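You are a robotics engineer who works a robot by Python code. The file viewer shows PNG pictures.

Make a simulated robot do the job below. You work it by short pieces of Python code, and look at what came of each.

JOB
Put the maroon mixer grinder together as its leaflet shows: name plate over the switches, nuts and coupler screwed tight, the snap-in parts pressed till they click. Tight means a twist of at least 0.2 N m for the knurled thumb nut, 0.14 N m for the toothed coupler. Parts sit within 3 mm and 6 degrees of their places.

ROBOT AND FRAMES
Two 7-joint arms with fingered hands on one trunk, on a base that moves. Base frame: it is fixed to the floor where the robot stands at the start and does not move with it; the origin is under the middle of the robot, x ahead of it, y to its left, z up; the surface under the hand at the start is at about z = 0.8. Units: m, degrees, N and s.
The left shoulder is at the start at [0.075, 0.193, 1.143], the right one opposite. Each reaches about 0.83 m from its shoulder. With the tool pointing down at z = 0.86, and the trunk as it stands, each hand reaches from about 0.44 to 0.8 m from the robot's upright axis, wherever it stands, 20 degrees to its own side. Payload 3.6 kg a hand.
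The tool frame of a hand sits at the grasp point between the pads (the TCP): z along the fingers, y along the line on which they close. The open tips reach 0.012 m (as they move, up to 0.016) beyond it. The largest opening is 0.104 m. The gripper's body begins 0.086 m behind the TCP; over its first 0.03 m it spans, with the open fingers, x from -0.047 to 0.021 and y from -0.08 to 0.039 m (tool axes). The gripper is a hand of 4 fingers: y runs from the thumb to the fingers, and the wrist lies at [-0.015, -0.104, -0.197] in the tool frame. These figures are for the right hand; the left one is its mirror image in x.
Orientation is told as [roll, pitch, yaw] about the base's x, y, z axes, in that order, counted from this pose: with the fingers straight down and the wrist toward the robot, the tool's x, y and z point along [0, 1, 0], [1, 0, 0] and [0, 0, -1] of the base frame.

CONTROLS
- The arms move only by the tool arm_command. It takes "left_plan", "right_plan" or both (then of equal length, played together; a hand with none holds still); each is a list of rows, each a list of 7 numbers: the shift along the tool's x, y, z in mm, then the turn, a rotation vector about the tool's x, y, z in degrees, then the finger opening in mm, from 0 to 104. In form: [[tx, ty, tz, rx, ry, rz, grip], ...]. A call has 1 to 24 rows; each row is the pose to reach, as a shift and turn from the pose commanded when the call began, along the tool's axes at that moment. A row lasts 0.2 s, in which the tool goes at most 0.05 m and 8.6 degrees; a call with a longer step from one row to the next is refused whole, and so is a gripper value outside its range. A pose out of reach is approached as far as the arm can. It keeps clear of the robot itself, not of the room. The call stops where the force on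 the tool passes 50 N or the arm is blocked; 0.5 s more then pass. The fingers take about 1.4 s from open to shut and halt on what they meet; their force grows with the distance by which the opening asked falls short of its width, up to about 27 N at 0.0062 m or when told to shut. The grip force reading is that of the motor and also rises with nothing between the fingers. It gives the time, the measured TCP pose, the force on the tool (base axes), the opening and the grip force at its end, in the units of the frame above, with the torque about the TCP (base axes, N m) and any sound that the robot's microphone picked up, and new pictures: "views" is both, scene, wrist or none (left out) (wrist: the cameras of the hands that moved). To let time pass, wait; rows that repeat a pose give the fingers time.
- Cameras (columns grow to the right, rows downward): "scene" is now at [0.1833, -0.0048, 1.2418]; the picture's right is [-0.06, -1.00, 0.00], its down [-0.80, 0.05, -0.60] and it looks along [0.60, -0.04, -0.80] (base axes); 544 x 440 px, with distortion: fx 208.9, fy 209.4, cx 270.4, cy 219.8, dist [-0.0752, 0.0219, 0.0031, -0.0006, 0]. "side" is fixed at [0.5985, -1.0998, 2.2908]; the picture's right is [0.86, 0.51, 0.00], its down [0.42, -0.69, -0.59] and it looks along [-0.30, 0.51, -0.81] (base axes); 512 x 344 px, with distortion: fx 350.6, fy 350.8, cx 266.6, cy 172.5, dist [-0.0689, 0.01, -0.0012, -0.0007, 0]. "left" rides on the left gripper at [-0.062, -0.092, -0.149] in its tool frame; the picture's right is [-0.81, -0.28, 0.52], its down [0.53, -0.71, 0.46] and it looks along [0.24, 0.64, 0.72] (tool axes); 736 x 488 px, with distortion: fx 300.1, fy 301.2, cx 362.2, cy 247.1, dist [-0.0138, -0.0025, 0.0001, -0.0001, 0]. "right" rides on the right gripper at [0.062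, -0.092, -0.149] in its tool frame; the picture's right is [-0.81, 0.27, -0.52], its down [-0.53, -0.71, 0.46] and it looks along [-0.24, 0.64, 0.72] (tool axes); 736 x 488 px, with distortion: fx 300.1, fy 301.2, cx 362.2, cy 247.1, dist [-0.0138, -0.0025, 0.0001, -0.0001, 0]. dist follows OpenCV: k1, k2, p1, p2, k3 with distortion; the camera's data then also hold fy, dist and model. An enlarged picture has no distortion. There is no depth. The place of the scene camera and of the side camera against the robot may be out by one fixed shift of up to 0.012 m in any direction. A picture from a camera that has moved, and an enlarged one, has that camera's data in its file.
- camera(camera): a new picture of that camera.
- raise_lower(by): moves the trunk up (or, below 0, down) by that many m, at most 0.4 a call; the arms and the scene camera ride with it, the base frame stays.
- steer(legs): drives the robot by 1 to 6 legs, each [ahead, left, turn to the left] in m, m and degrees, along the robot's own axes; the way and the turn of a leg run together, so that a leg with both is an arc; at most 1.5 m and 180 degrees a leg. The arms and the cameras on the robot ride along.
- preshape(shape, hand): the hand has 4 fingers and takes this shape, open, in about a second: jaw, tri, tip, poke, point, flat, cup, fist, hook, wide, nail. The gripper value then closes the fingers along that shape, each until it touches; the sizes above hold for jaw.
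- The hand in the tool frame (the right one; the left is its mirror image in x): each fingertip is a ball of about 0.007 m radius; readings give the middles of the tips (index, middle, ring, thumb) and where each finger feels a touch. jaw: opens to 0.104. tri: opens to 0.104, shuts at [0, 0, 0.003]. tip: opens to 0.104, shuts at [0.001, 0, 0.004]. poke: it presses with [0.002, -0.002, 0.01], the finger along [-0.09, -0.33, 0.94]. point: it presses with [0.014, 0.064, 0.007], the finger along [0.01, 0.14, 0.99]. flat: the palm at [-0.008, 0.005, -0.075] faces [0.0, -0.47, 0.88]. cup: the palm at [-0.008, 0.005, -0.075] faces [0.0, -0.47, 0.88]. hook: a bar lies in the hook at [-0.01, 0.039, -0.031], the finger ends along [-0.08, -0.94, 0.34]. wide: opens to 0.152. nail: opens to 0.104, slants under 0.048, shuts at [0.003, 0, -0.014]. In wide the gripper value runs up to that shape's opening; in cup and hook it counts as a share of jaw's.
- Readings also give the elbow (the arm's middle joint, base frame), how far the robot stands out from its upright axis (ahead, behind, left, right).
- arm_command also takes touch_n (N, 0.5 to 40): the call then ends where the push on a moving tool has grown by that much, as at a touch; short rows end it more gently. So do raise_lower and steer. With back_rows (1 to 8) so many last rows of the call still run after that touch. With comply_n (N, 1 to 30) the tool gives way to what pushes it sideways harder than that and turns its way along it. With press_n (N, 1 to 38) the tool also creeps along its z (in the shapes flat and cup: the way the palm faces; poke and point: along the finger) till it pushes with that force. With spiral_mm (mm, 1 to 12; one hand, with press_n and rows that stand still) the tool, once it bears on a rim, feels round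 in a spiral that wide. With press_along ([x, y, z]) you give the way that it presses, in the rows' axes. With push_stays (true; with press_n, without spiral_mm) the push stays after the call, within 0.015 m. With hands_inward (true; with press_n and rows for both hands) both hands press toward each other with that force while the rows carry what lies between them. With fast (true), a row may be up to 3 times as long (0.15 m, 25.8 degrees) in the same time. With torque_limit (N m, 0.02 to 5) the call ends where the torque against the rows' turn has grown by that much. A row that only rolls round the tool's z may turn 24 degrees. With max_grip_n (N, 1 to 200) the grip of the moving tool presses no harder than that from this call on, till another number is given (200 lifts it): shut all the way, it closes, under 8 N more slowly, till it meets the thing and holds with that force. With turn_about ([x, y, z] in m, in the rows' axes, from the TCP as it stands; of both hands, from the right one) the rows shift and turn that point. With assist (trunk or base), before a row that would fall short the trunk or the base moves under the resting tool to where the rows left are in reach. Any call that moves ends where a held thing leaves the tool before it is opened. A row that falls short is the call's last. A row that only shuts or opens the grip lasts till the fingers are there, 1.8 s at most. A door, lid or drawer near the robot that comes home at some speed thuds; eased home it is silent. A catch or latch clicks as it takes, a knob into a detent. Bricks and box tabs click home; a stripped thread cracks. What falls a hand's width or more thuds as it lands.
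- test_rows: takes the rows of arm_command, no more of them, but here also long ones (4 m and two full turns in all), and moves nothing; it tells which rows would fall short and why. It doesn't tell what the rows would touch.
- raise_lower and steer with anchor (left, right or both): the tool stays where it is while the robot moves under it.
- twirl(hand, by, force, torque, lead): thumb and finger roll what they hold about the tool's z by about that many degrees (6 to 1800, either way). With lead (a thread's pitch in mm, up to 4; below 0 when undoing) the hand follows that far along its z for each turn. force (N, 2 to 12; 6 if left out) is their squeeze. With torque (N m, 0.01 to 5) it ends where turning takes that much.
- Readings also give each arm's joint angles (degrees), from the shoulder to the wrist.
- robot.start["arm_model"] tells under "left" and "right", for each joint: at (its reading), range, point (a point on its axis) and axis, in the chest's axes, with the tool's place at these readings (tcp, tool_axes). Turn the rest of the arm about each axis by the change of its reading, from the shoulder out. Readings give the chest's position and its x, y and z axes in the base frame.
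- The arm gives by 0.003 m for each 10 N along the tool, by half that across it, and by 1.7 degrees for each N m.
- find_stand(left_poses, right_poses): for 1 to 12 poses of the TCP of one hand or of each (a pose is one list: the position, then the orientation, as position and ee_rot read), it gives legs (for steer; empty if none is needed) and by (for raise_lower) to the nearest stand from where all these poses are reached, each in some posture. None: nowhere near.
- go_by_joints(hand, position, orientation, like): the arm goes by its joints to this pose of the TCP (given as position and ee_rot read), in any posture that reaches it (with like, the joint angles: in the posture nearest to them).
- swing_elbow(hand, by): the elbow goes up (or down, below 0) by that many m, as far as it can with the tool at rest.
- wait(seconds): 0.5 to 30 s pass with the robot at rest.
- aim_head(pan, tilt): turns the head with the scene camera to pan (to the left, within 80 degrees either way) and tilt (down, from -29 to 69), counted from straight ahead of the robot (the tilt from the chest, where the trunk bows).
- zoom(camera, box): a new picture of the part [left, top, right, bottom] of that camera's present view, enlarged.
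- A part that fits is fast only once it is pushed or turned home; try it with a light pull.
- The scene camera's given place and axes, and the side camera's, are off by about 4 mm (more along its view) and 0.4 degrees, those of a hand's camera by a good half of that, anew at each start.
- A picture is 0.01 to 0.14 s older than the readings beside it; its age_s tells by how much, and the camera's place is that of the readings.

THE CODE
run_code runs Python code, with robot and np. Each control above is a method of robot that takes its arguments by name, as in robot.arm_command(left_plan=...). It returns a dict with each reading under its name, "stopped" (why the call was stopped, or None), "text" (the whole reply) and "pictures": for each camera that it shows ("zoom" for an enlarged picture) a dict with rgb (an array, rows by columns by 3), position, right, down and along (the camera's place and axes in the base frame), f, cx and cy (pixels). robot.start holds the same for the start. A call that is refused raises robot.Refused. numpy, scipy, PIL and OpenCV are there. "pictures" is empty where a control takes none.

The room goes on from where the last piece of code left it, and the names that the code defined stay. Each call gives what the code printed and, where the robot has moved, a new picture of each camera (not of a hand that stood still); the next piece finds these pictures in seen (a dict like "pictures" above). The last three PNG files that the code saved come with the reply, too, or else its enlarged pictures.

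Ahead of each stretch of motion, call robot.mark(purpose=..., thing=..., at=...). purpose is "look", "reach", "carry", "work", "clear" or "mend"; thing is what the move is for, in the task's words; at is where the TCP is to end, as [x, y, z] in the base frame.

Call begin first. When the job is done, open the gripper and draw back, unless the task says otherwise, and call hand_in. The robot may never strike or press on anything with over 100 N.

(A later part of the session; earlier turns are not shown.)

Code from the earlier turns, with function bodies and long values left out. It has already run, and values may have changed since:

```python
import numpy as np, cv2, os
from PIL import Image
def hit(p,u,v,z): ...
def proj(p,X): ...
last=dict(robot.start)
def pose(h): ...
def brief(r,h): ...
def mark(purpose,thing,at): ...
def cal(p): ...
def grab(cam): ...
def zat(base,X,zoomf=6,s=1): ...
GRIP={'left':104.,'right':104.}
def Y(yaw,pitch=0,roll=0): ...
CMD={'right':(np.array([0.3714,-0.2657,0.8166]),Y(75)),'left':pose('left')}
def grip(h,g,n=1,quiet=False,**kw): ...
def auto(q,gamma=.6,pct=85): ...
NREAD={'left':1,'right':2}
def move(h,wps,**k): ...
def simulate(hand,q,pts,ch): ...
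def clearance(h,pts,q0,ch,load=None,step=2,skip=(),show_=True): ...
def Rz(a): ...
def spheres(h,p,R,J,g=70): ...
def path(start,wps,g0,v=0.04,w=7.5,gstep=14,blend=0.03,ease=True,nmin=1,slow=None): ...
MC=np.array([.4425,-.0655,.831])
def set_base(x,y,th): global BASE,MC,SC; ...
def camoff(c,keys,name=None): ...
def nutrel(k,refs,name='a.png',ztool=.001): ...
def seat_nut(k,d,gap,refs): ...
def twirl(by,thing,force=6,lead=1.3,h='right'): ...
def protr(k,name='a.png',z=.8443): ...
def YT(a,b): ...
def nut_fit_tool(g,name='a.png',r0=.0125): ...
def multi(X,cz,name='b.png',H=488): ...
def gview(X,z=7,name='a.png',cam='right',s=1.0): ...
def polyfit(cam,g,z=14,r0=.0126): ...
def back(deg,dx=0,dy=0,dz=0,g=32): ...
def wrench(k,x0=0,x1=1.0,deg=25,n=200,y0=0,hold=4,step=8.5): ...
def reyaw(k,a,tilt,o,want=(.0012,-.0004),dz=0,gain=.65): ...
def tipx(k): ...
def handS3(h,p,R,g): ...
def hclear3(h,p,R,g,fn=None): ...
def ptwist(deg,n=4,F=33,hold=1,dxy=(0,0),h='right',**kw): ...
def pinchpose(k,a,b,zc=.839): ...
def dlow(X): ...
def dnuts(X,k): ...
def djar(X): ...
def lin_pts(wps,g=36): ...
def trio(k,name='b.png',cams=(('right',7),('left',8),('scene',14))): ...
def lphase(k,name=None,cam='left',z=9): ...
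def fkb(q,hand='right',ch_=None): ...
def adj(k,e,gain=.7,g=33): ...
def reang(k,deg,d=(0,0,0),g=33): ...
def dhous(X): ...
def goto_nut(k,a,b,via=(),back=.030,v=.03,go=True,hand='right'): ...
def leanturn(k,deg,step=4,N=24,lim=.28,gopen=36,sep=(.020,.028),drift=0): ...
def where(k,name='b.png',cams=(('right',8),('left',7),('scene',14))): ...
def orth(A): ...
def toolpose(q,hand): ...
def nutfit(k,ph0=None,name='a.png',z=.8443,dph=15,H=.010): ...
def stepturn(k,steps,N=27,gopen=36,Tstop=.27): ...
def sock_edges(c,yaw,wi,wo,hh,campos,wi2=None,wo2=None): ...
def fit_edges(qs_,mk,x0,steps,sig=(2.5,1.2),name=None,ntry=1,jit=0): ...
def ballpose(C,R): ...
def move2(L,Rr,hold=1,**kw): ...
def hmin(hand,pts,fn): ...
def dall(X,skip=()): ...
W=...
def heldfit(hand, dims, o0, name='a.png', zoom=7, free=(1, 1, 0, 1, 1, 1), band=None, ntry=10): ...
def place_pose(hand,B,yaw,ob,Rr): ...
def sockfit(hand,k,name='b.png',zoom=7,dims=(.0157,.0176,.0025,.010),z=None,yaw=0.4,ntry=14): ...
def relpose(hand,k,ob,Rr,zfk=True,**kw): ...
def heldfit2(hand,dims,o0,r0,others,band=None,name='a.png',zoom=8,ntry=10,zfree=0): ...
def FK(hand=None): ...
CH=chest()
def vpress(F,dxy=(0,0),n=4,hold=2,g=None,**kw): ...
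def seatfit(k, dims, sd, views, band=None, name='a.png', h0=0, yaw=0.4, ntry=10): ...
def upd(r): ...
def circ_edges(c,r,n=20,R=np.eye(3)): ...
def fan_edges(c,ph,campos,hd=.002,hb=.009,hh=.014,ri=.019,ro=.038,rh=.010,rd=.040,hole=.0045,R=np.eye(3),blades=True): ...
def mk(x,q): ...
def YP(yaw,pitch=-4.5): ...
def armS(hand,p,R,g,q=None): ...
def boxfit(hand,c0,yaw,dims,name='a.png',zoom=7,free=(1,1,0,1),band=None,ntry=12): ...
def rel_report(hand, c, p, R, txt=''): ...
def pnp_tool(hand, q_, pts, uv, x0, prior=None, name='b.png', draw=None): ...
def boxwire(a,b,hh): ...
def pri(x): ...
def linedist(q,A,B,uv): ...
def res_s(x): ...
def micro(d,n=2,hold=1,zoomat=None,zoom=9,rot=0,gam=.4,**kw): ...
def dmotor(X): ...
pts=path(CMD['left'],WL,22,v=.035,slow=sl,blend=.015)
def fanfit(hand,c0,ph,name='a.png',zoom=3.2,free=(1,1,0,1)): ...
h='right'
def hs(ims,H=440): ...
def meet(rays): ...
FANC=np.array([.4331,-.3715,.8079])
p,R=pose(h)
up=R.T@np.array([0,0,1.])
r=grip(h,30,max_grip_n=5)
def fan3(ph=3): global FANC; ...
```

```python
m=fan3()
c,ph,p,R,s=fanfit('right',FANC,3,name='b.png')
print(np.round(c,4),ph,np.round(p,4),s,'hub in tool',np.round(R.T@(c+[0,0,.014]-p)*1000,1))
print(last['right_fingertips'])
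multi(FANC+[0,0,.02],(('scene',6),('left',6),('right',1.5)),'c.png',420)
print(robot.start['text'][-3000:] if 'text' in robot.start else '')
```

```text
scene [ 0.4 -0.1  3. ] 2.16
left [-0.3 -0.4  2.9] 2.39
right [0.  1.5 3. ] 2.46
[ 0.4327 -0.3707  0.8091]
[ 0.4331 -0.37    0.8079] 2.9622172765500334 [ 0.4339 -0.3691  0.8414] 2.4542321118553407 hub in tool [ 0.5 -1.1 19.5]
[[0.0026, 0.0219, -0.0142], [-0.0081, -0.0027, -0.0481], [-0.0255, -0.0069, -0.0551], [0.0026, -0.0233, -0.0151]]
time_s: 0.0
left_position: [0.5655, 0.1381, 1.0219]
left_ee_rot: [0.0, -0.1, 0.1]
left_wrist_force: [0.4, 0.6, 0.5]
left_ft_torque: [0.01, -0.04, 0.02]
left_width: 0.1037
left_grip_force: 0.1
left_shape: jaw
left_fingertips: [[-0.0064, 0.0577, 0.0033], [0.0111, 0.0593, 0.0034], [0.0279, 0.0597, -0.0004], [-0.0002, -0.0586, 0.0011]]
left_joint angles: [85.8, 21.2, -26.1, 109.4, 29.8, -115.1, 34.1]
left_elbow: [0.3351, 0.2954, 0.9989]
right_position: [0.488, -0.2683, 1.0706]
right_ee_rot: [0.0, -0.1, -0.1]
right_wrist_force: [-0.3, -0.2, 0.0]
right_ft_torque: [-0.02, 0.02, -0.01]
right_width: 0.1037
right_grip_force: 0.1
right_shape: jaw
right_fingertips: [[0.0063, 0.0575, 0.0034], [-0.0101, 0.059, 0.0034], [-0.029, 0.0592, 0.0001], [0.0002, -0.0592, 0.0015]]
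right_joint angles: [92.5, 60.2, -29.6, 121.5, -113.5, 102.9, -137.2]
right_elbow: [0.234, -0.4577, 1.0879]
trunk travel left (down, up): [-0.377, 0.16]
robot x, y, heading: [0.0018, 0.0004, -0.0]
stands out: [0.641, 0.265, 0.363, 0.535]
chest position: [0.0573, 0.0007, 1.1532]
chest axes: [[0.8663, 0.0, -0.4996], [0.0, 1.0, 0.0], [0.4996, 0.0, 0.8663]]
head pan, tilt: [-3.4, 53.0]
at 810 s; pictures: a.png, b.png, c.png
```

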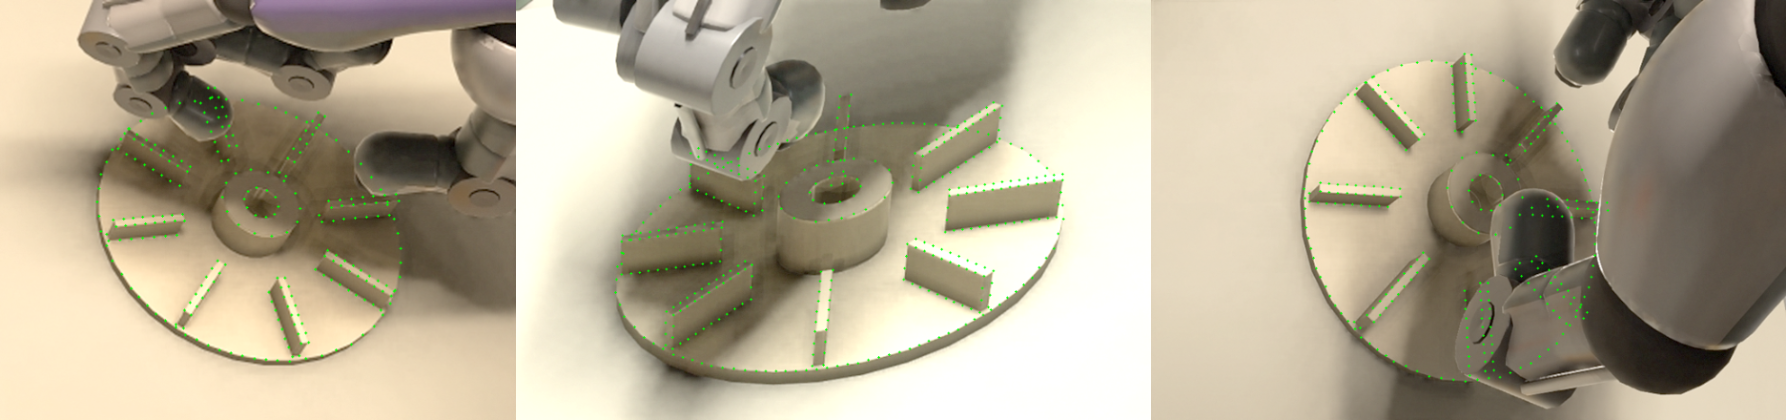

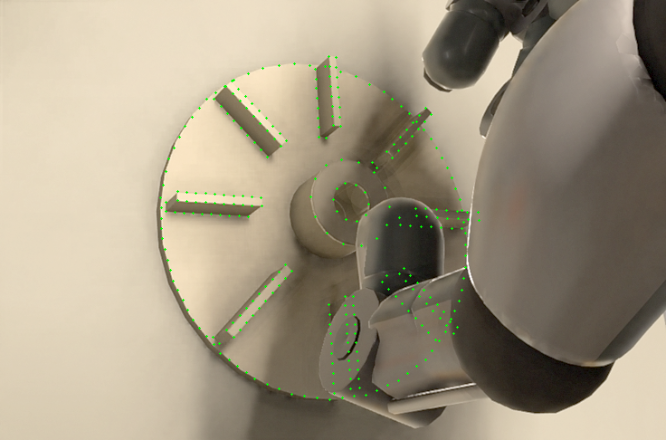

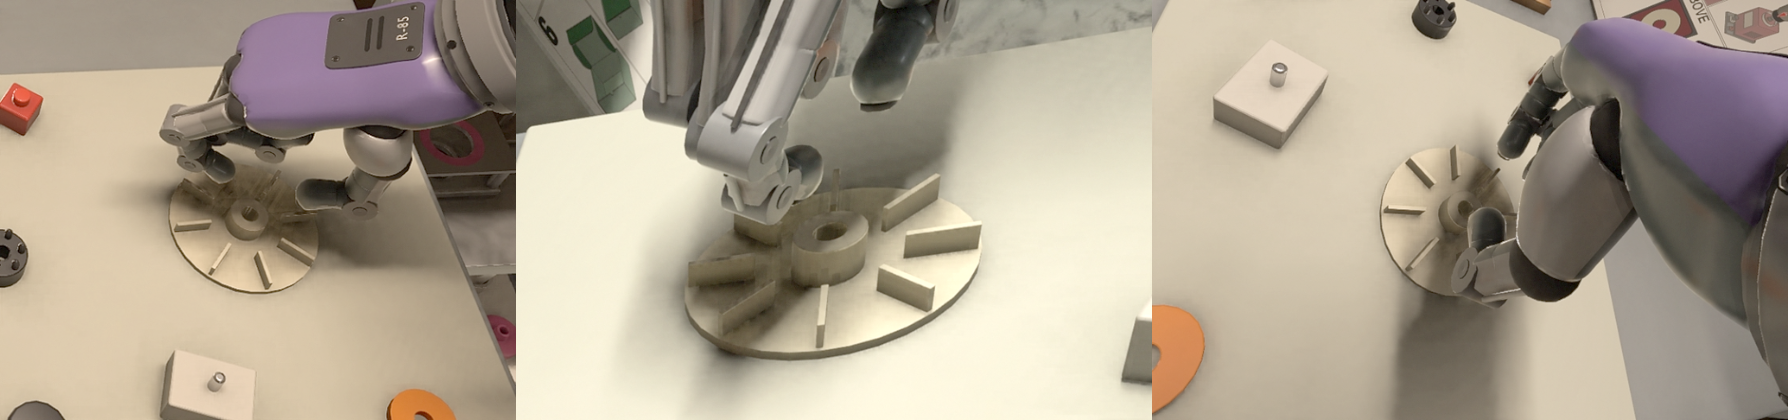

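```python
h='right'
mark('reach','fan',[0.4365,-0.3708,0.812])
R67=Y(67)
tgt=np.array([0.4364,-0.3706,0.8165])
r=move(h,[(tgt,R67,30)],v=.012,touch_n=3)
print(FK(),pose(h)[0],r['right_wrist_force'],r['right_fingertips'])
c,ph,p,R,s=fanfit('right',FANC,3,name='b.png')
print(np.round(c,4),ph,np.round(p,4),s,'hub in tool',np.round(R.T@(c+[0,0,.014]-p)*1000,1))
multi(FANC+[0,0,.012],(('scene',10),('left',9),('right',3)),'c.png',420)
```

```text
t=811.6 stop=None pos=[0.4349, -0.3707, 0.8175] rot=[0.4, -0.4, 67.0] F=[0.7, 0.3, -0.1] T=[0.01, -0.01, -0.01] w=0.0302 g=0.1
   q=[36.3, 50.9, -32.0, 88.2, 85.3, -59.9, -59.7] elbow=[0.1338, -0.5407, 1.0718]
   > right joints allow a turn about the tool's z of: [280.0, -140.0]
   meas-cmd [-1.5 -0.1  1. ]
[ 0.4355 -0.3713  0.8152] [ 0.4349 -0.3707  0.8175] [0.7, 0.3, -0.1] [[0.0026, 0.0219, -0.0142], [-0.0081, -0.0027, -0.0481], [-0.0255, -0.0069, -0.0551], [0.0026, -0.0233, -0.0151]]
[ 0.4334 -0.3709  0.8079] 2.982126236050589 [ 0.4351 -0.3719  0.8175] 2.1910454940609623 hub in tool [ 2.   0.3 -4.4]
at 812 s; pictures: scene, right, side, b.png, c.png
```

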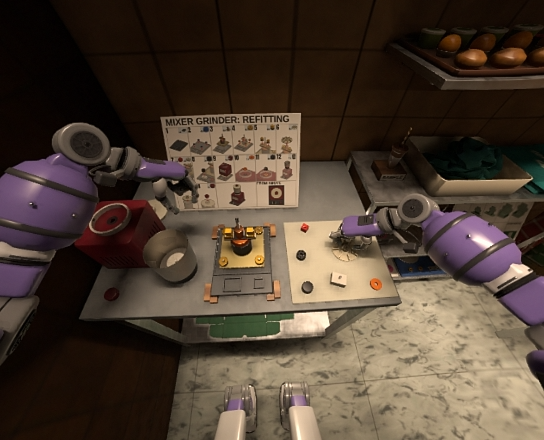

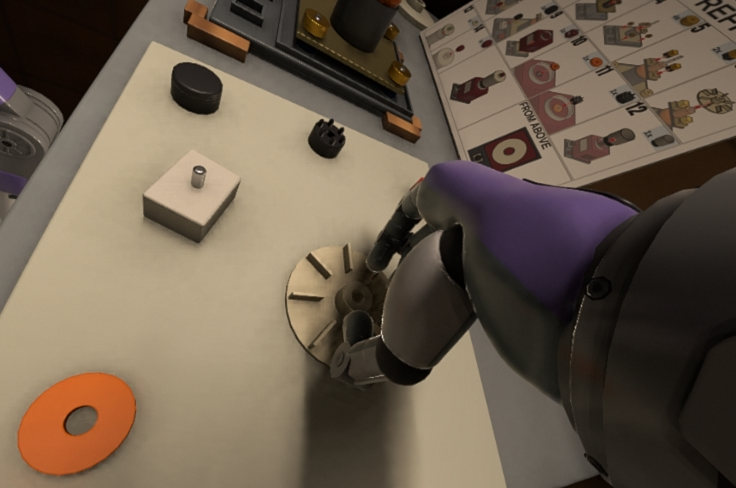

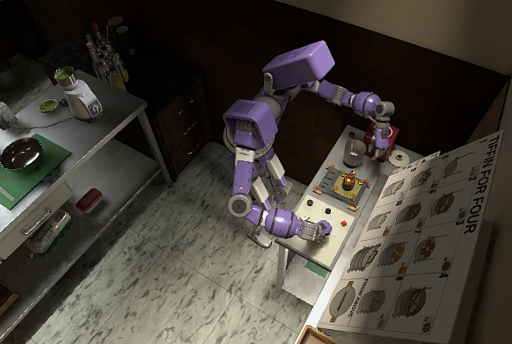

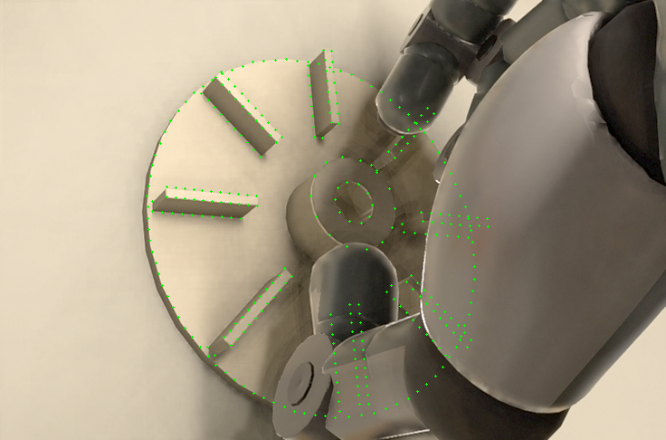

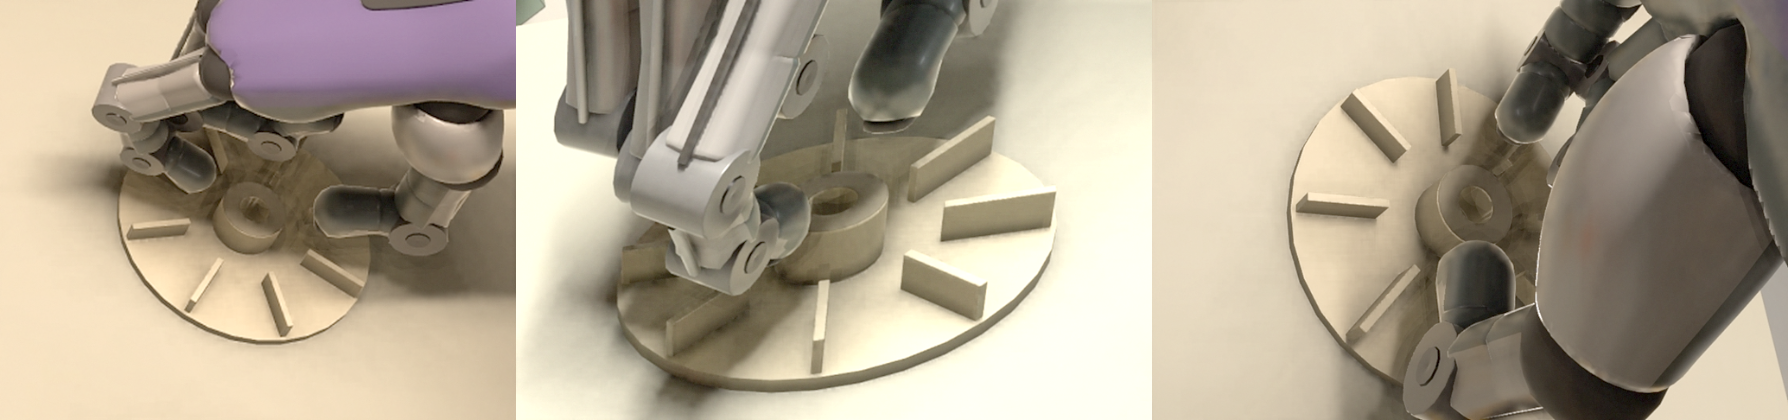

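```python
r=micro((0,0,-17),n=8,hold=0,touch_n=2.5)
print(FK(),pose(h)[0],r['right_wrist_force'],r['right_fingertips'], r.get('right_touch'))
c,ph,p,R,s=fanfit('right',FANC,3,name='b.png')
print(np.round(c,4),ph,np.round(p,4),s,'hub in tool',np.round(R.T@(c+[0,0,.014]-p)*1000,1))
multi(FANC+[0,0,.012],(('scene',10),('left',9),('right',3)),'c.png',420)
```

```text
t 813.3 stop stopped in row 6 (right hand): moved [ 0.9  0.4 -7.3] F [-0.2, 1.0, 0.8] tips [0.0026, 0.0219, -0.0142] [0.0026, -0.0233, -0.0151]
[ 0.4364 -0.3708  0.808 ] [ 0.4357 -0.3701  0.8089] [-0.2, 1.0, 0.8] [[0.0026, 0.0219, -0.0142], [-0.0081, -0.0027, -0.0481], [-0.0255, -0.0069, -0.0551], [0.0026, -0.0233, -0.0151]] [[0.0061, 0.0193, -0.0072], None, None, None]
[ 0.4341 -0.3714  0.8079] 2.9559524055405832 [ 0.4362 -0.372   0.8097] 2.134855809045295 hub in tool [  2.2  -0.2 -12.2]
at 813 s; pictures: scene, right, side, b.png, c.png
```

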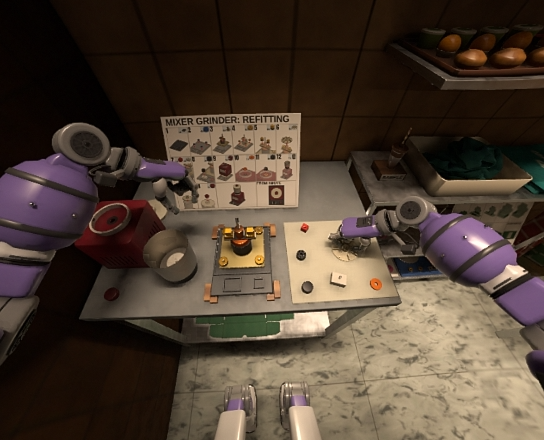

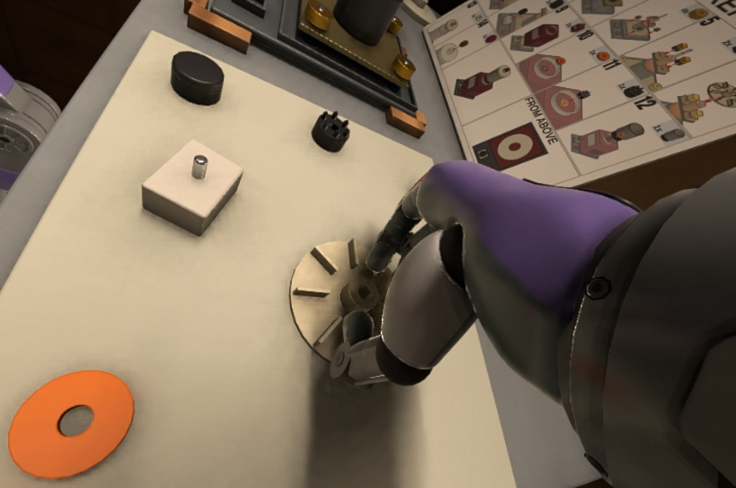

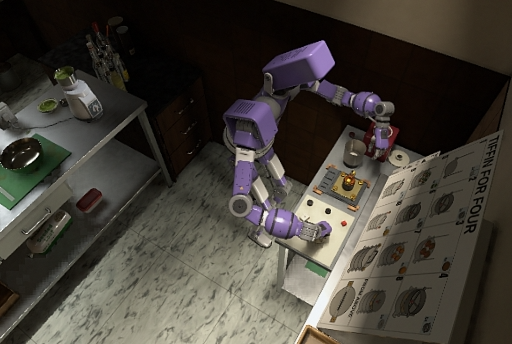

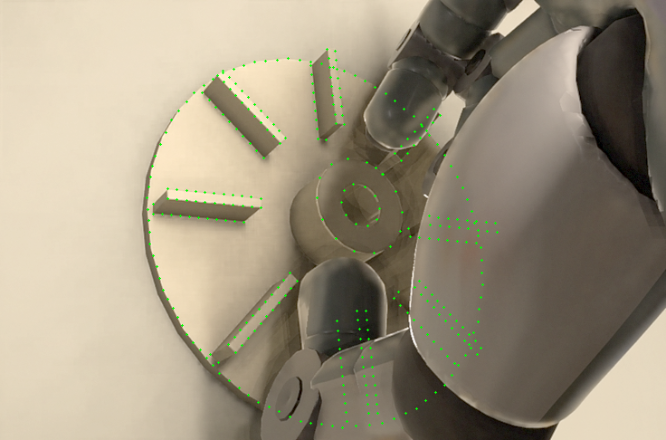

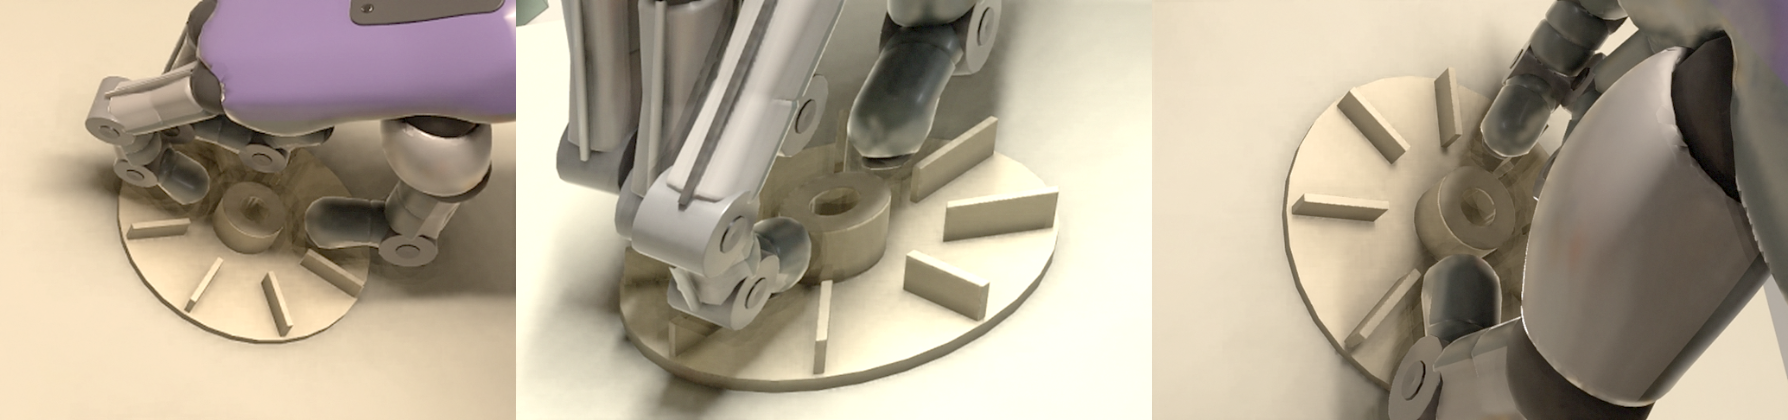

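```python
mark('reach','fan',pose(h)[0])
r=vpress(2.5,n=1,hold=3,g=0,max_grip_n=6); GRIP[h]=0
print(r['right_grip_force'],r['right_touch'])
c,ph,p,R,s=fanfit('right',np.array([.434,-.3714,.8079]),3,name='b.png')
print(np.round(c,4),ph,np.round(p,4),s,'hub in tool',np.round(R.T@(c+[0,0,.014]-p)*1000,1))
multi(FANC+[0,0,.012],(('scene',10),('left',9),('right',3)),'c.png',420)
```

```text
t 815.0 stop None moved [-0.7 -0.2 -1.6] fk [ 0.4357 -0.3711  0.8064] F [-0.6, -1.7, 4.1] w 0.014 tips [0.0033, 0.0129, -0.0128] [0.0022, -0.0165, -0.015] | right_mean force: [0.11, -0.35, 2.15] right_touch: [[-0.0001, 0.0095, -0.0096], -, -, [0.0025, -0.0104, -0.0096]]
5.8 [[-0.0001, 0.0095, -0.0096], None, None, [0.0025, -0.0104, -0.0096]]
[ 0.4336 -0.3709  0.8079] 6.428879331902403 [ 0.4362 -0.3705  0.8081] 1.6140404259559904 hub in tool [  2.3  -1.3 -13.8]
at 815 s; pictures: scene, right, side, b.png, c.png
```

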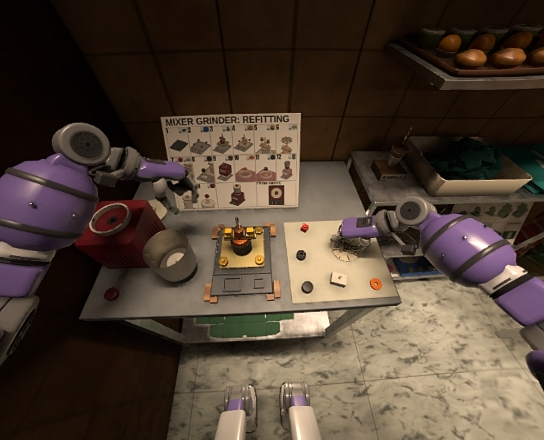

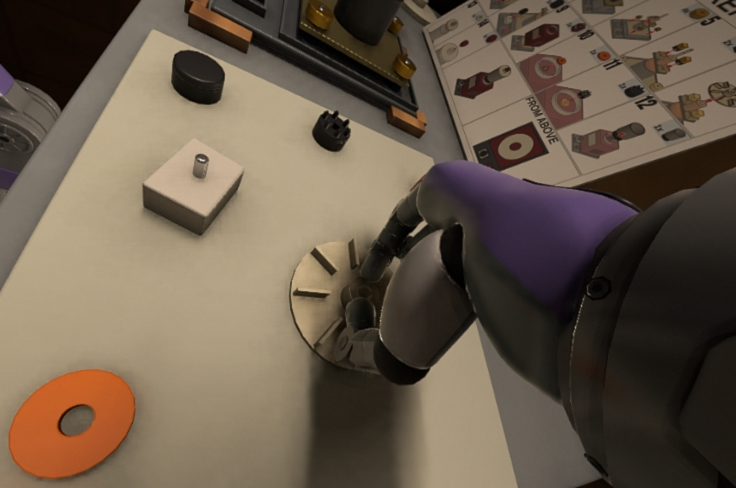

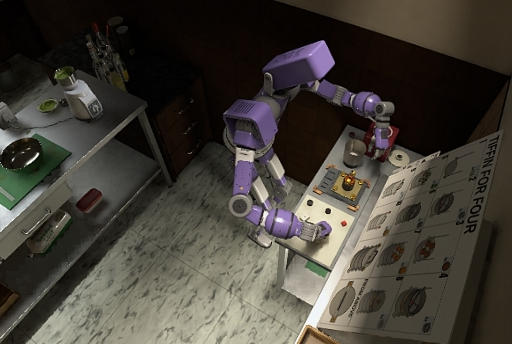

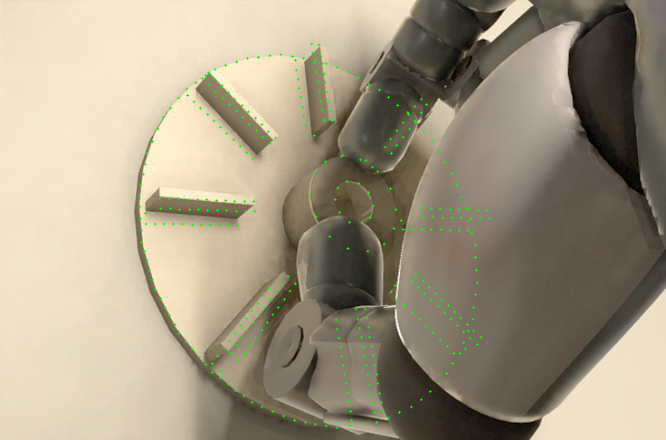

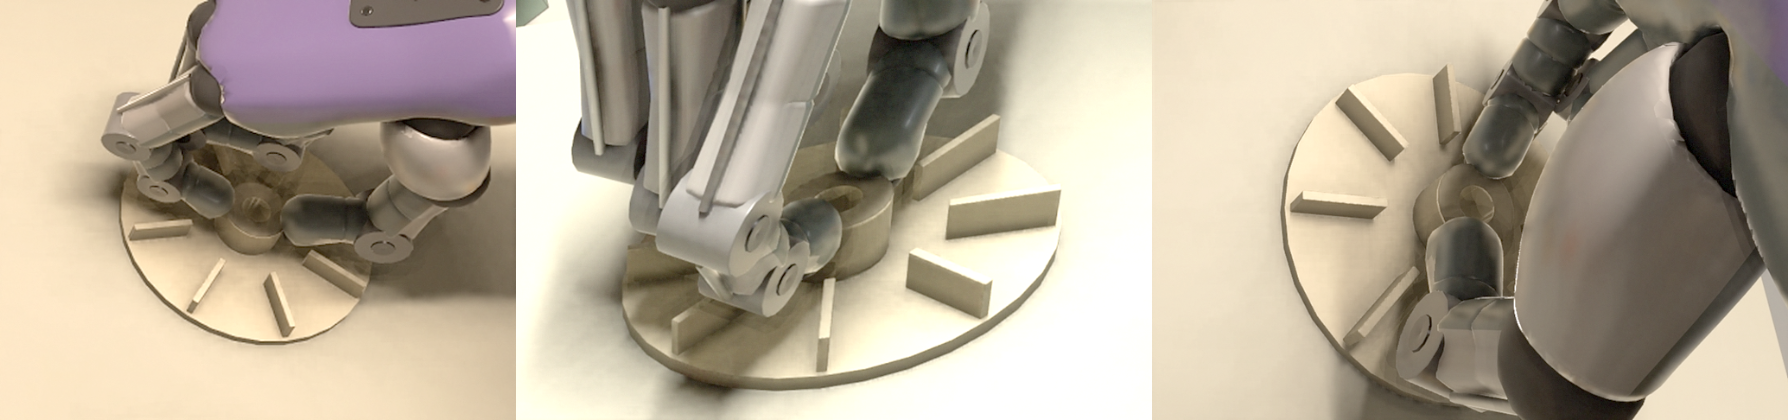

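```python
CMD[h]=(.5*FK()+.5*pose(h)[0],pose(h)[1])
mark('carry','fan',[.4357,-.371,.835])
r=micro((0,0,26),n=5,hold=1)
print(r['right_width'],r['right_grip_force'],r['right_touch'])
multi(FANC+[0,0,.035],(('scene',10),('left',7),('right',3)),'c.png',420)
```

```text
t 816.5 stop  moved [ 0.6  0.4 25.5] F [0.6, -0.2, 0.4] tips [0.0042, 0.0129, -0.0126] [0.0022, -0.0165, -0.015]
0.0129 5.6 [[-0.0004, 0.008, -0.0081], None, None, [0.0, -0.0104, -0.0086]]
at 817 s; pictures: scene, right, side, c.png
```

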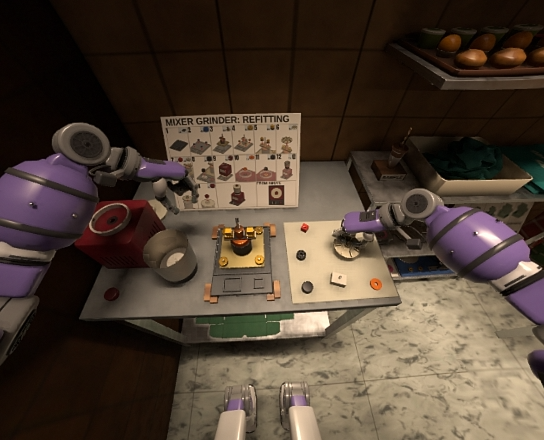

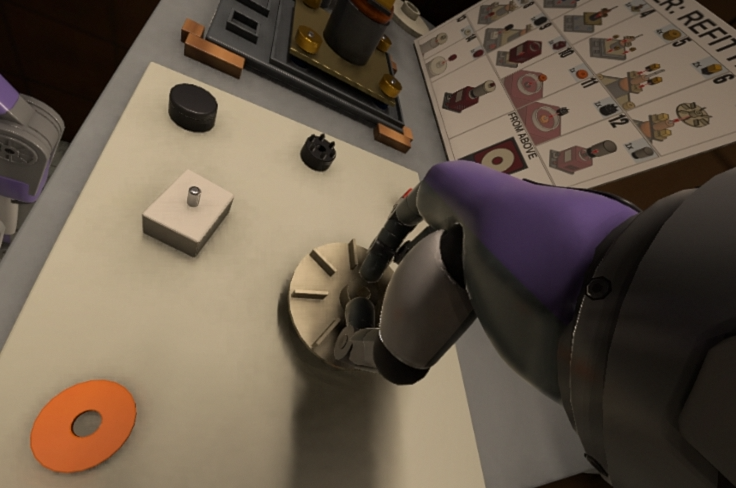

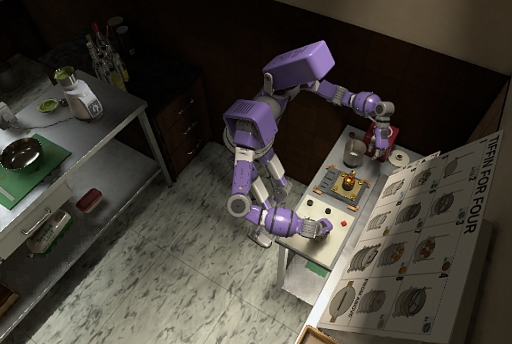

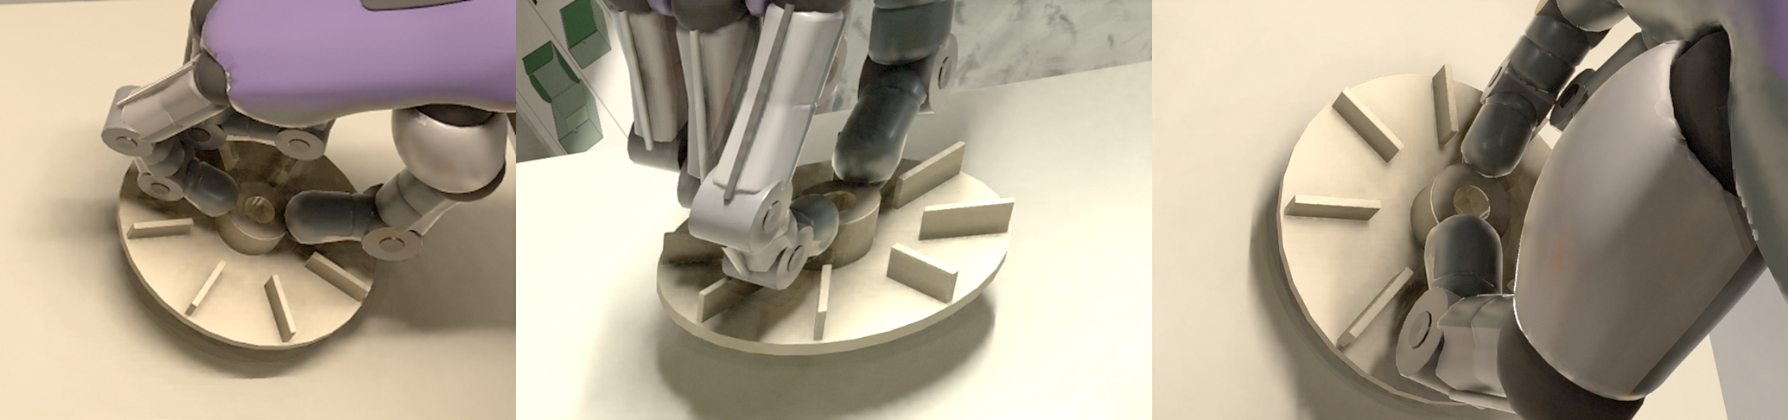

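```python
from scipy.spatial.transform import Rotation as Rot
def fan6(c0,ph,cams=(('scene',10),('left',7),('right',3)),name='a.png',tilt=(0,0),ntry=6):
    qz=[zat(grab(c),c0+[0,0,.008],z) for c,z in cams]; out=[]; ims=[]
    for q_ in qz:
        q=cal(q_)
        def mk(x,q): 
            R=Rot.from_rotvec(np.radians([x[3],x[4],0])).as_matrix()
            return fan_edges(c0+x[:3]/1000,x[5],q['position'],.002,.0098,.014,.0202,.039,.0101,.0402,R=R)
        x,s,im=fit_edges([q],mk,[0,0,0,tilt[0],tilt[1],ph],[1.2,1.2,1.2,1.5,1.5,1.5],sig=(6,2.5,1.3),ntry=ntry,jit=1.0); ims+=im
        c=c0+x[:3]/1000; print(q['cam'],np.round(c,4),np.round(x[3:],1),round(s,2)); out.append((q,c,x[3:]))
        if q['cam']==h:
            p,R=toolpose(q_,h); Rf=Rot.from_rotvec(np.radians([x[3],x[4],0])).as_matrix()
            print('  in tool: centre',np.round(R.T@(c-p)*1000,1),'axis',np.round(R.T@Rf[:,2],3))
    Image.fromarray(hs(ims,420)).save(name); m=meet([(o[0]['position'],o[1]) for o in out]); print('meet',np.round(m,4)); return out,m
o,m=fan6(np.array([.4342,-.3708,.8335]),3)
ST=np.array([MC[0],MC[1],.972])
multi(ST,(('scene',12),('left',8),('right',8)),'c.png',420)
```

```text
scene [ 0.4342 -0.3721  0.8309] [ 0.4 -4.1  2.7] 2.39
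left [ 0.4334 -0.3713  0.8319] [ 0.5 -4.   2.8] 2.42
right [ 0.4338 -0.3708  0.8307] [ 0.3 -4.2  2.6] 2.12
  in tool: centre [ 1.7 -0.5  2. ] axis [ 0.072 -0.029 -0.997]
meet [ 0.4334 -0.3714  0.832 ]
at 817 s; pictures: a.png, c.png
```

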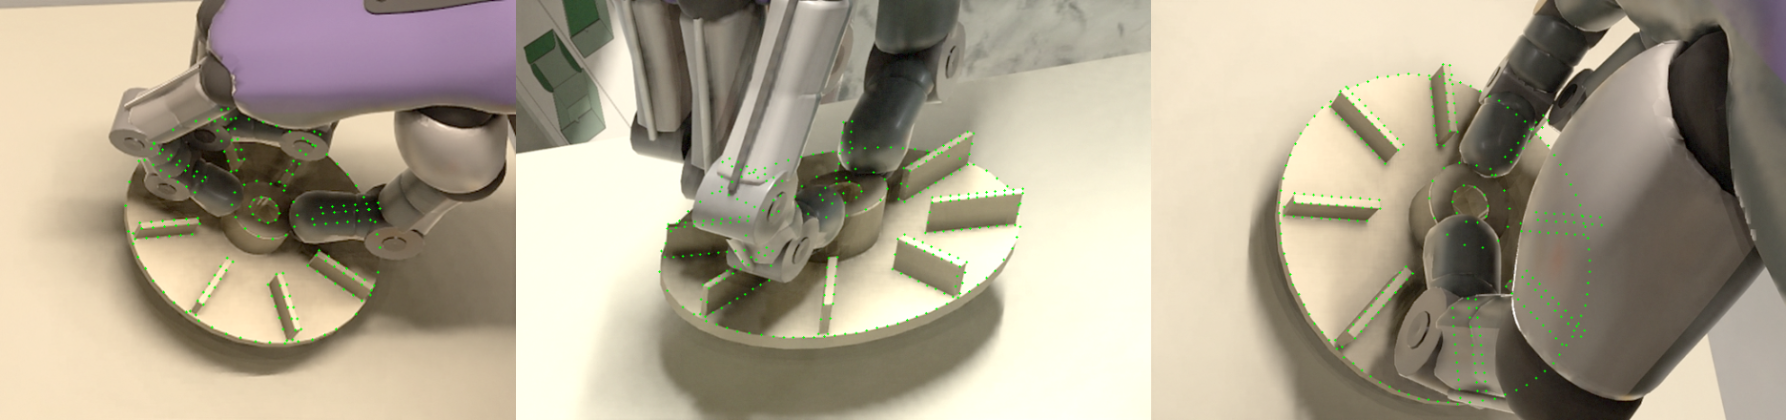

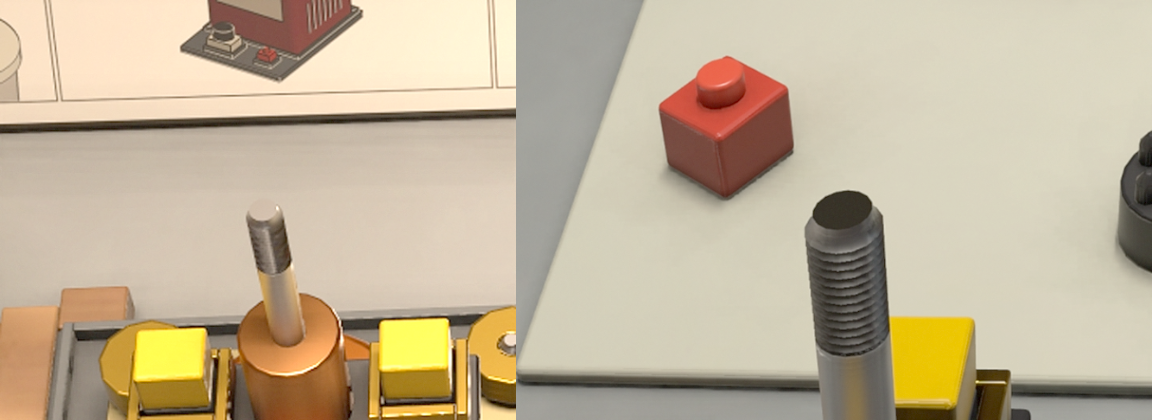

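```python
def shaft_edges(c,campos):
    E=[circ_edges(c,.0030,14)]
    d=c-np.array(campos); d[2]=0; d/=np.linalg.norm(d); n=np.array([-d[1],d[0],0])
    return E[0],n
print(circ_edges(np.zeros(3),.003,4))
qs=[cal(zat(grab(c),ST,z)) for c,z in (('scene',30),('left',16))]
Image.fromarray(hs([auto(q) for q in qs],488)).save('c.png')
for q in qs: print(q['rgb'].shape, proj(q,ST))
```

```text
[[[ 0.003  0.     0.   ]
  [ 0.     0.003  0.   ]]

 [[ 0.     0.003  0.   ]
  [-0.003  0.     0.   ]]

 [[-0.003  0.     0.   ]
  [-0.    -0.003  0.   ]]

 [[-0.    -0.003  0.   ]
  [ 0.003 -0.     0.   ]]]
(442, 544, 3) [[274.6681 217.6041]]
(486, 736, 3) [[368.3082 244.0058]]
at 817 s; pictures: c.png
```

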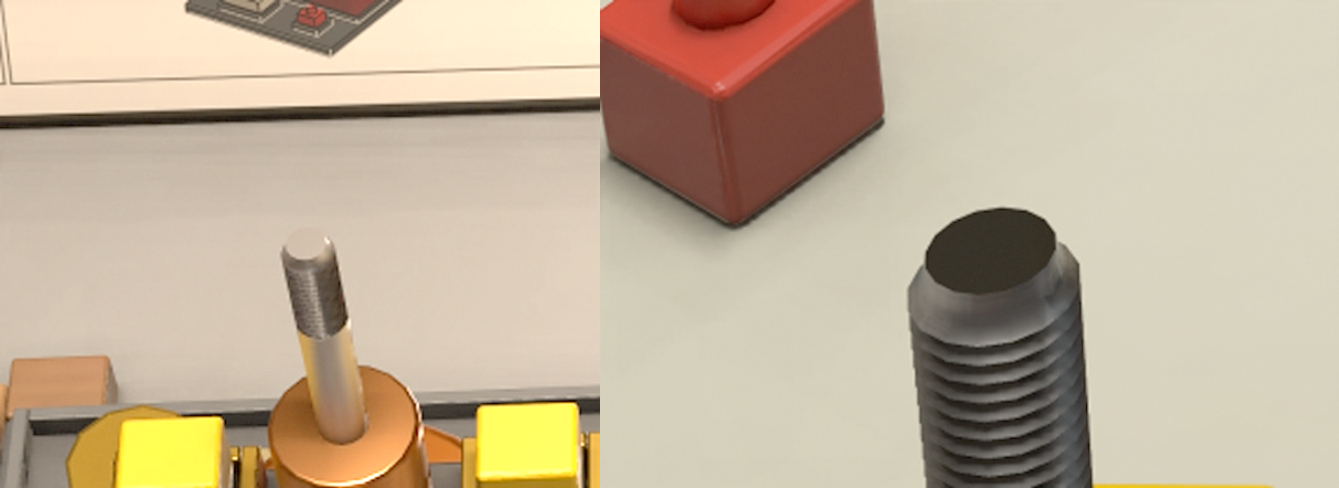

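```python
rays=[]
for q in qs:
    x,s,_=fit_edges([q],lambda x,q:circ_edges(ST+[x[0]/1000,x[1]/1000,0],x[2]/1000,14),[-.5,-.5,3.0],[.6,.6,.1],sig=(4,2,1.2),ntry=6,jit=1)
    print(x,s); rays.append((q['position'],ST+[x[0]/1000,x[1]/1000,0]))
SHT=meet(rays); print(SHT); SH_RAYS=rays
print(hit(qs[0],(278.1,221),.972) if 'hit' in globals() else '', hit(qs[1],(389.4,250),.972))
def align(a,b):
    a=a/np.linalg.norm(a); b=b/np.linalg.norm(b); v=np.cross(a,b); s=np.linalg.norm(v)
    return np.eye(3) if s<1e-9 else Rot.from_rotvec(v/s*np.arctan2(s,a@b)).as_matrix()
fc=np.array([1.7,-.5,2.0])/1000; fa=np.array([.072,-.029,-.997])
def fanpose(C,yaw):
    R=Y(yaw); R=align(R@fa,np.array([0,0,1.]))@R; return np.array(C)-R@fc,R
pT,RT=fanpose([SHT[0],SHT[1],SHT[2]+.008],67)
p0=CMD[h][0]
W=[(np.array([p0[0],p0[1]+.01,.90]),CMD[h][1],0),(np.array([.44,-.22,.995]),RT,0),(pT+[0,-.03,.016],RT,0),(pT+[0,0,.008],RT,0),(pT,RT,0)]
pts=path(CMD[h],W,0,v=.025,blend=.03); print(len(pts))
o=clearance(h,pts,np.array(last['right_joint angles']),CH,load=[((.002,0,0),.012)],step=3)
print(pose('left'))
```

```text
[-0.5469 -0.568   3.0813] 2.1745593424766643
[-0.9907  0.3934  2.9968] 6.316986187976268
[ 0.4422 -0.0652  0.9715]
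Traceback (most recent call last):
  File "code307", line 6, in <module>
    print(hit(qs[0],(278.1,221),.972) if 'hit' in globals() else '', hit(qs[1],(389.4,250),.972))
          ~~~^^^^^^^^^^^^^^^^^^^^^^^^
TypeError: hit() missing 1 required positional argument: 'z'
at 817 s; pictures: none, as the robot has not moved
```

```python
def align(a,b):
    a=a/np.linalg.norm(a); b=b/np.linalg.norm(b); v=np.cross(a,b); s=np.linalg.norm(v)
    return np.eye(3) if s<1e-9 else Rot.from_rotvec(v/s*np.arctan2(s,a@b)).as_matrix()
fc=np.array([1.7,-.5,2.0])/1000; fa=np.array([.072,-.029,-.997])
def fanpose(C,yaw):
    R=Y(yaw); R=align(R@fa,np.array([0,0,1.]))@R; return np.array(C)-R@fc,R
pT,RT=fanpose([SHT[0],SHT[1],SHT[2]+.008],67)
p0=CMD[h][0]
W=[(np.array([p0[0],p0[1]+.01,.90]),CMD[h][1],0),(np.array([.44,-.22,.995]),RT,0),(pT+[0,-.03,.016],RT,0),(pT+[0,0,.008],RT,0),(pT,RT,0)]
pts=path(CMD[h],W,0,v=.025,blend=.03); print(len(pts))
o=clearance(h,pts,np.array(last['right_joint angles']),CH,load=[((.002,0,0),.012)],step=3)
print(pose('left'))
SL=spheres('left',*pose('left'),fkb('left',np.array(last['left_joint angles']),CH)[2] if False else simulate('left',np.array(last['left_joint angles']),[(*pose('left'),36)],CH)[0][3],36)
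SR=spheres(h,pT,RT,o[-1][3],20)
print(sorted((np.linalg.norm(a[1]-b[1])-a[2]-b[2],a[0],b[0]) for a in SL for b in SR)[:3])
```

```text
18
0 [ 0.435 -0.369  0.846] [ 37  53 -31  93  86 -62 -55] e0 m51 elb [ 0.13 -0.55  1.08] table/pip 66
3 [ 0.436 -0.345  0.91 ] [ 42  56 -30 103  85 -67 -44] e0 m41 elb [ 0.14 -0.56  1.1 ] table/pip 129
6 [ 0.438 -0.286  0.95 ] [ 50  50 -34 108  79 -73 -30] e0 m36 elb [ 0.18 -0.54  1.09] motor/tip 150
9 [ 0.44  -0.225  0.989] [ 58  42 -38 111  76 -80 -18] e0 m33 elb [ 0.22 -0.51  1.09] motor/tip 113
12 [ 0.442 -0.155  0.996] [ 63  32 -44 110  69 -82 -10] e0 m33 elb [ 0.26 -0.46  1.08] motor/tip 54
15 [ 0.444 -0.083  0.994] [ 67  22 -49 105  62 -82  -4] e0 m33 elb [ 0.28 -0.4   1.08] motor/tip 12
17 [ 0.444 -0.065  0.981] [ 66  19 -51 103  60 -80  -4] e0 m35 elb [ 0.28 -0.39  1.07] motor/load -2
  min: wall/pip@17 381, back/mcp@16 365, leaf/pip@0 179, housing/pip@17 226, jar/tip@17 106, table/pip@0 66, motor/load@17 -2, trunk/@17 192 | margin 33 err 0.0
(array([0.4861, 0.065 , 0.9768]), array([[ 0.7531,  0.6428, -0.1405],
       [ 0.6327, -0.766 , -0.1134],
       [-0.1805, -0.0035, -0.9836]]))
[(0.06289535453816622, 'pip', 'pip'), (0.06740912573385156, 'pip', 'pip'), (0.06886823842298578, 'pip', 'ringf')]
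at 817 s; pictures: none, as the robot has not moved
```

```python
mark('carry','fan',pT)
r=move(h,W,v=.025,blend=.03)
print(r['right_width'],r['right_grip_force'],r['right_touch'],r['right_fingertips'])
o,m=fan6(np.array([SHT[0],SHT[1],SHT[2]+.008]),3,cams=(('scene',6),('left',3.2),('right',3)))
print('off mm',np.round((m-SHT)*1000,1))
```

```text
t=820.5 stop=None pos=[0.444, -0.0624, 0.9798] rot=[4.0, 1.8, 67.0] F=[0.8, 0.2, 0.2] T=[0.0, 0.04, 0.04] w=0.0128 g=5.3
   q=[65.6, 18.7, -51.0, 102.5, 58.8, -80.6, -3.9] elbow=[0.2823, -0.3854, 1.0706]
   > right_touch: [[-0.0004, 0.0071, -0.0075], -, -, [0.0, -0.01, -0.0072]]
   > right joints allow a turn about the tool's z of: [80.0, -160.0]
   meas-cmd [-0.1  3.  -1.6]
0.0128 5.3 [[-0.0004, 0.0071, -0.0075], None, None, [0.0, -0.01, -0.0072]] [[0.0042, 0.0129, -0.0126], [-0.0077, -0.0029, -0.0594], [-0.0253, -0.0051, -0.0651], [0.0022, -0.0165, -0.015]]
scene [ 0.4413 -0.0654  0.9782] [-2.8 -5.1  2.7] 1.97
left [ 0.4437 -0.0686  0.9794] [ 3.5 -0.3  3.4] 1.25
right [ 0.4428 -0.0644  0.9769] [-1.5 -5.1  3. ] 1.93
  in tool: centre [ 0.4 -0.2  3.2] axis [ 0.162 -0.042 -0.986]
meet [ 0.4416 -0.0659  0.9803]
off mm [-0.7 -0.7  8.8]
at 821 s; pictures: scene, right, side, a.png
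```

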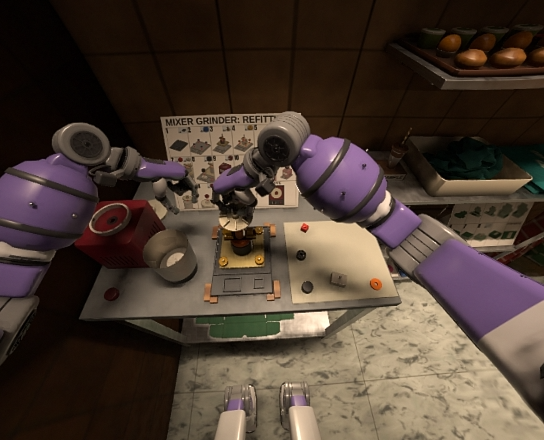

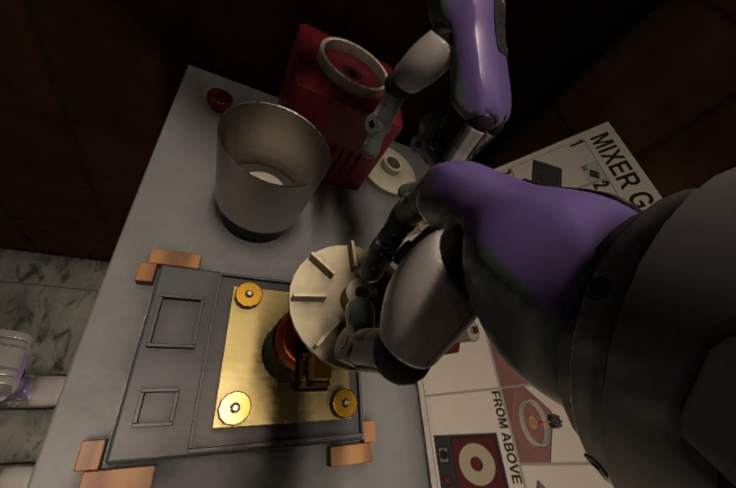

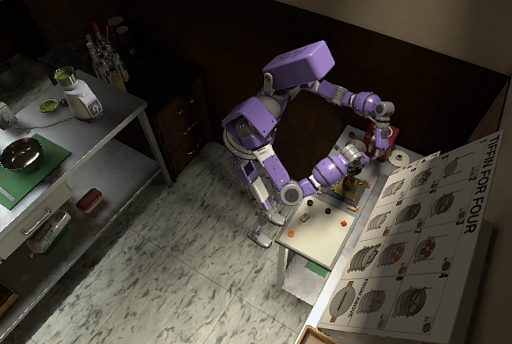

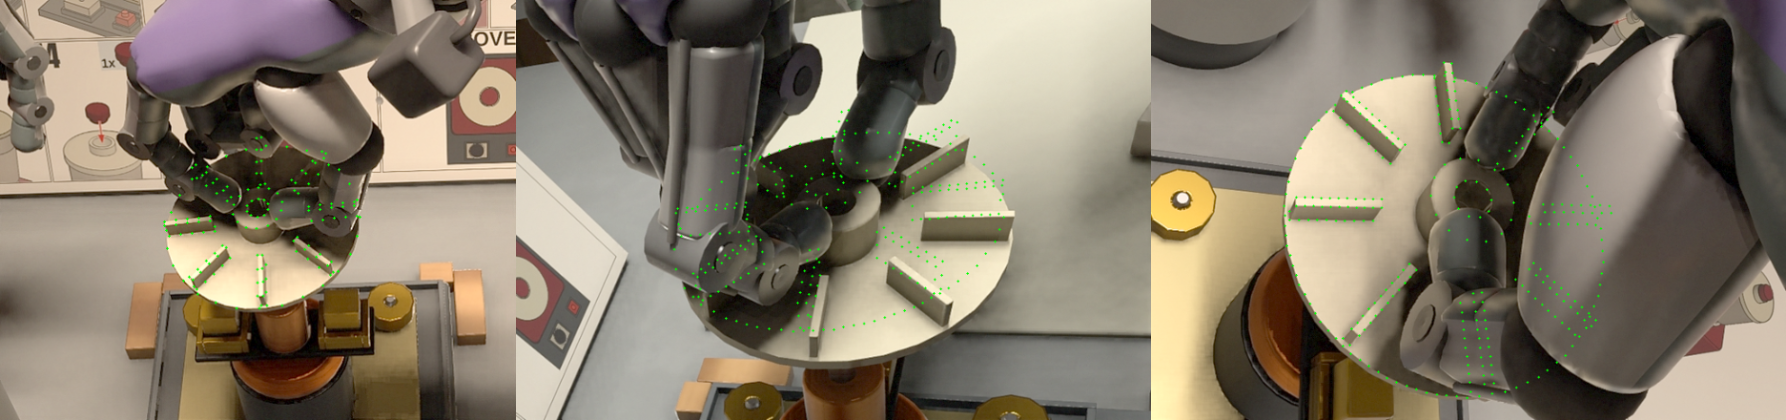

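```python
o,m=fan6(np.array([.4425,-.0645,.9772]),3,cams=(('scene',8),('left',3.2),('right',3)),tilt=(-2,-5),ntry=10)
print('off mm',np.round((m-SHT)*1000,1))
print(meet([(x[0]['position'],x[1]) for x in o[:2]])-SHT)
```

```text
scene [ 0.4425 -0.0651  0.9767] [-2.3 -5.3  3. ] 1.96
left [ 0.4412 -0.0646  0.9777] [-2.3 -5.2  3.2] 2.2
right [ 0.4428 -0.0645  0.977 ] [-1.5 -5.1  3. ] 1.94
  in tool: centre [ 0.4 -0.2  3.2] axis [ 0.161 -0.042 -0.986]
meet [ 0.4417 -0.065   0.9777]
off mm [-0.5  0.2  6.2]
[-0.0007  0.0001  0.006 ]
at 821 s; pictures: a.png
```

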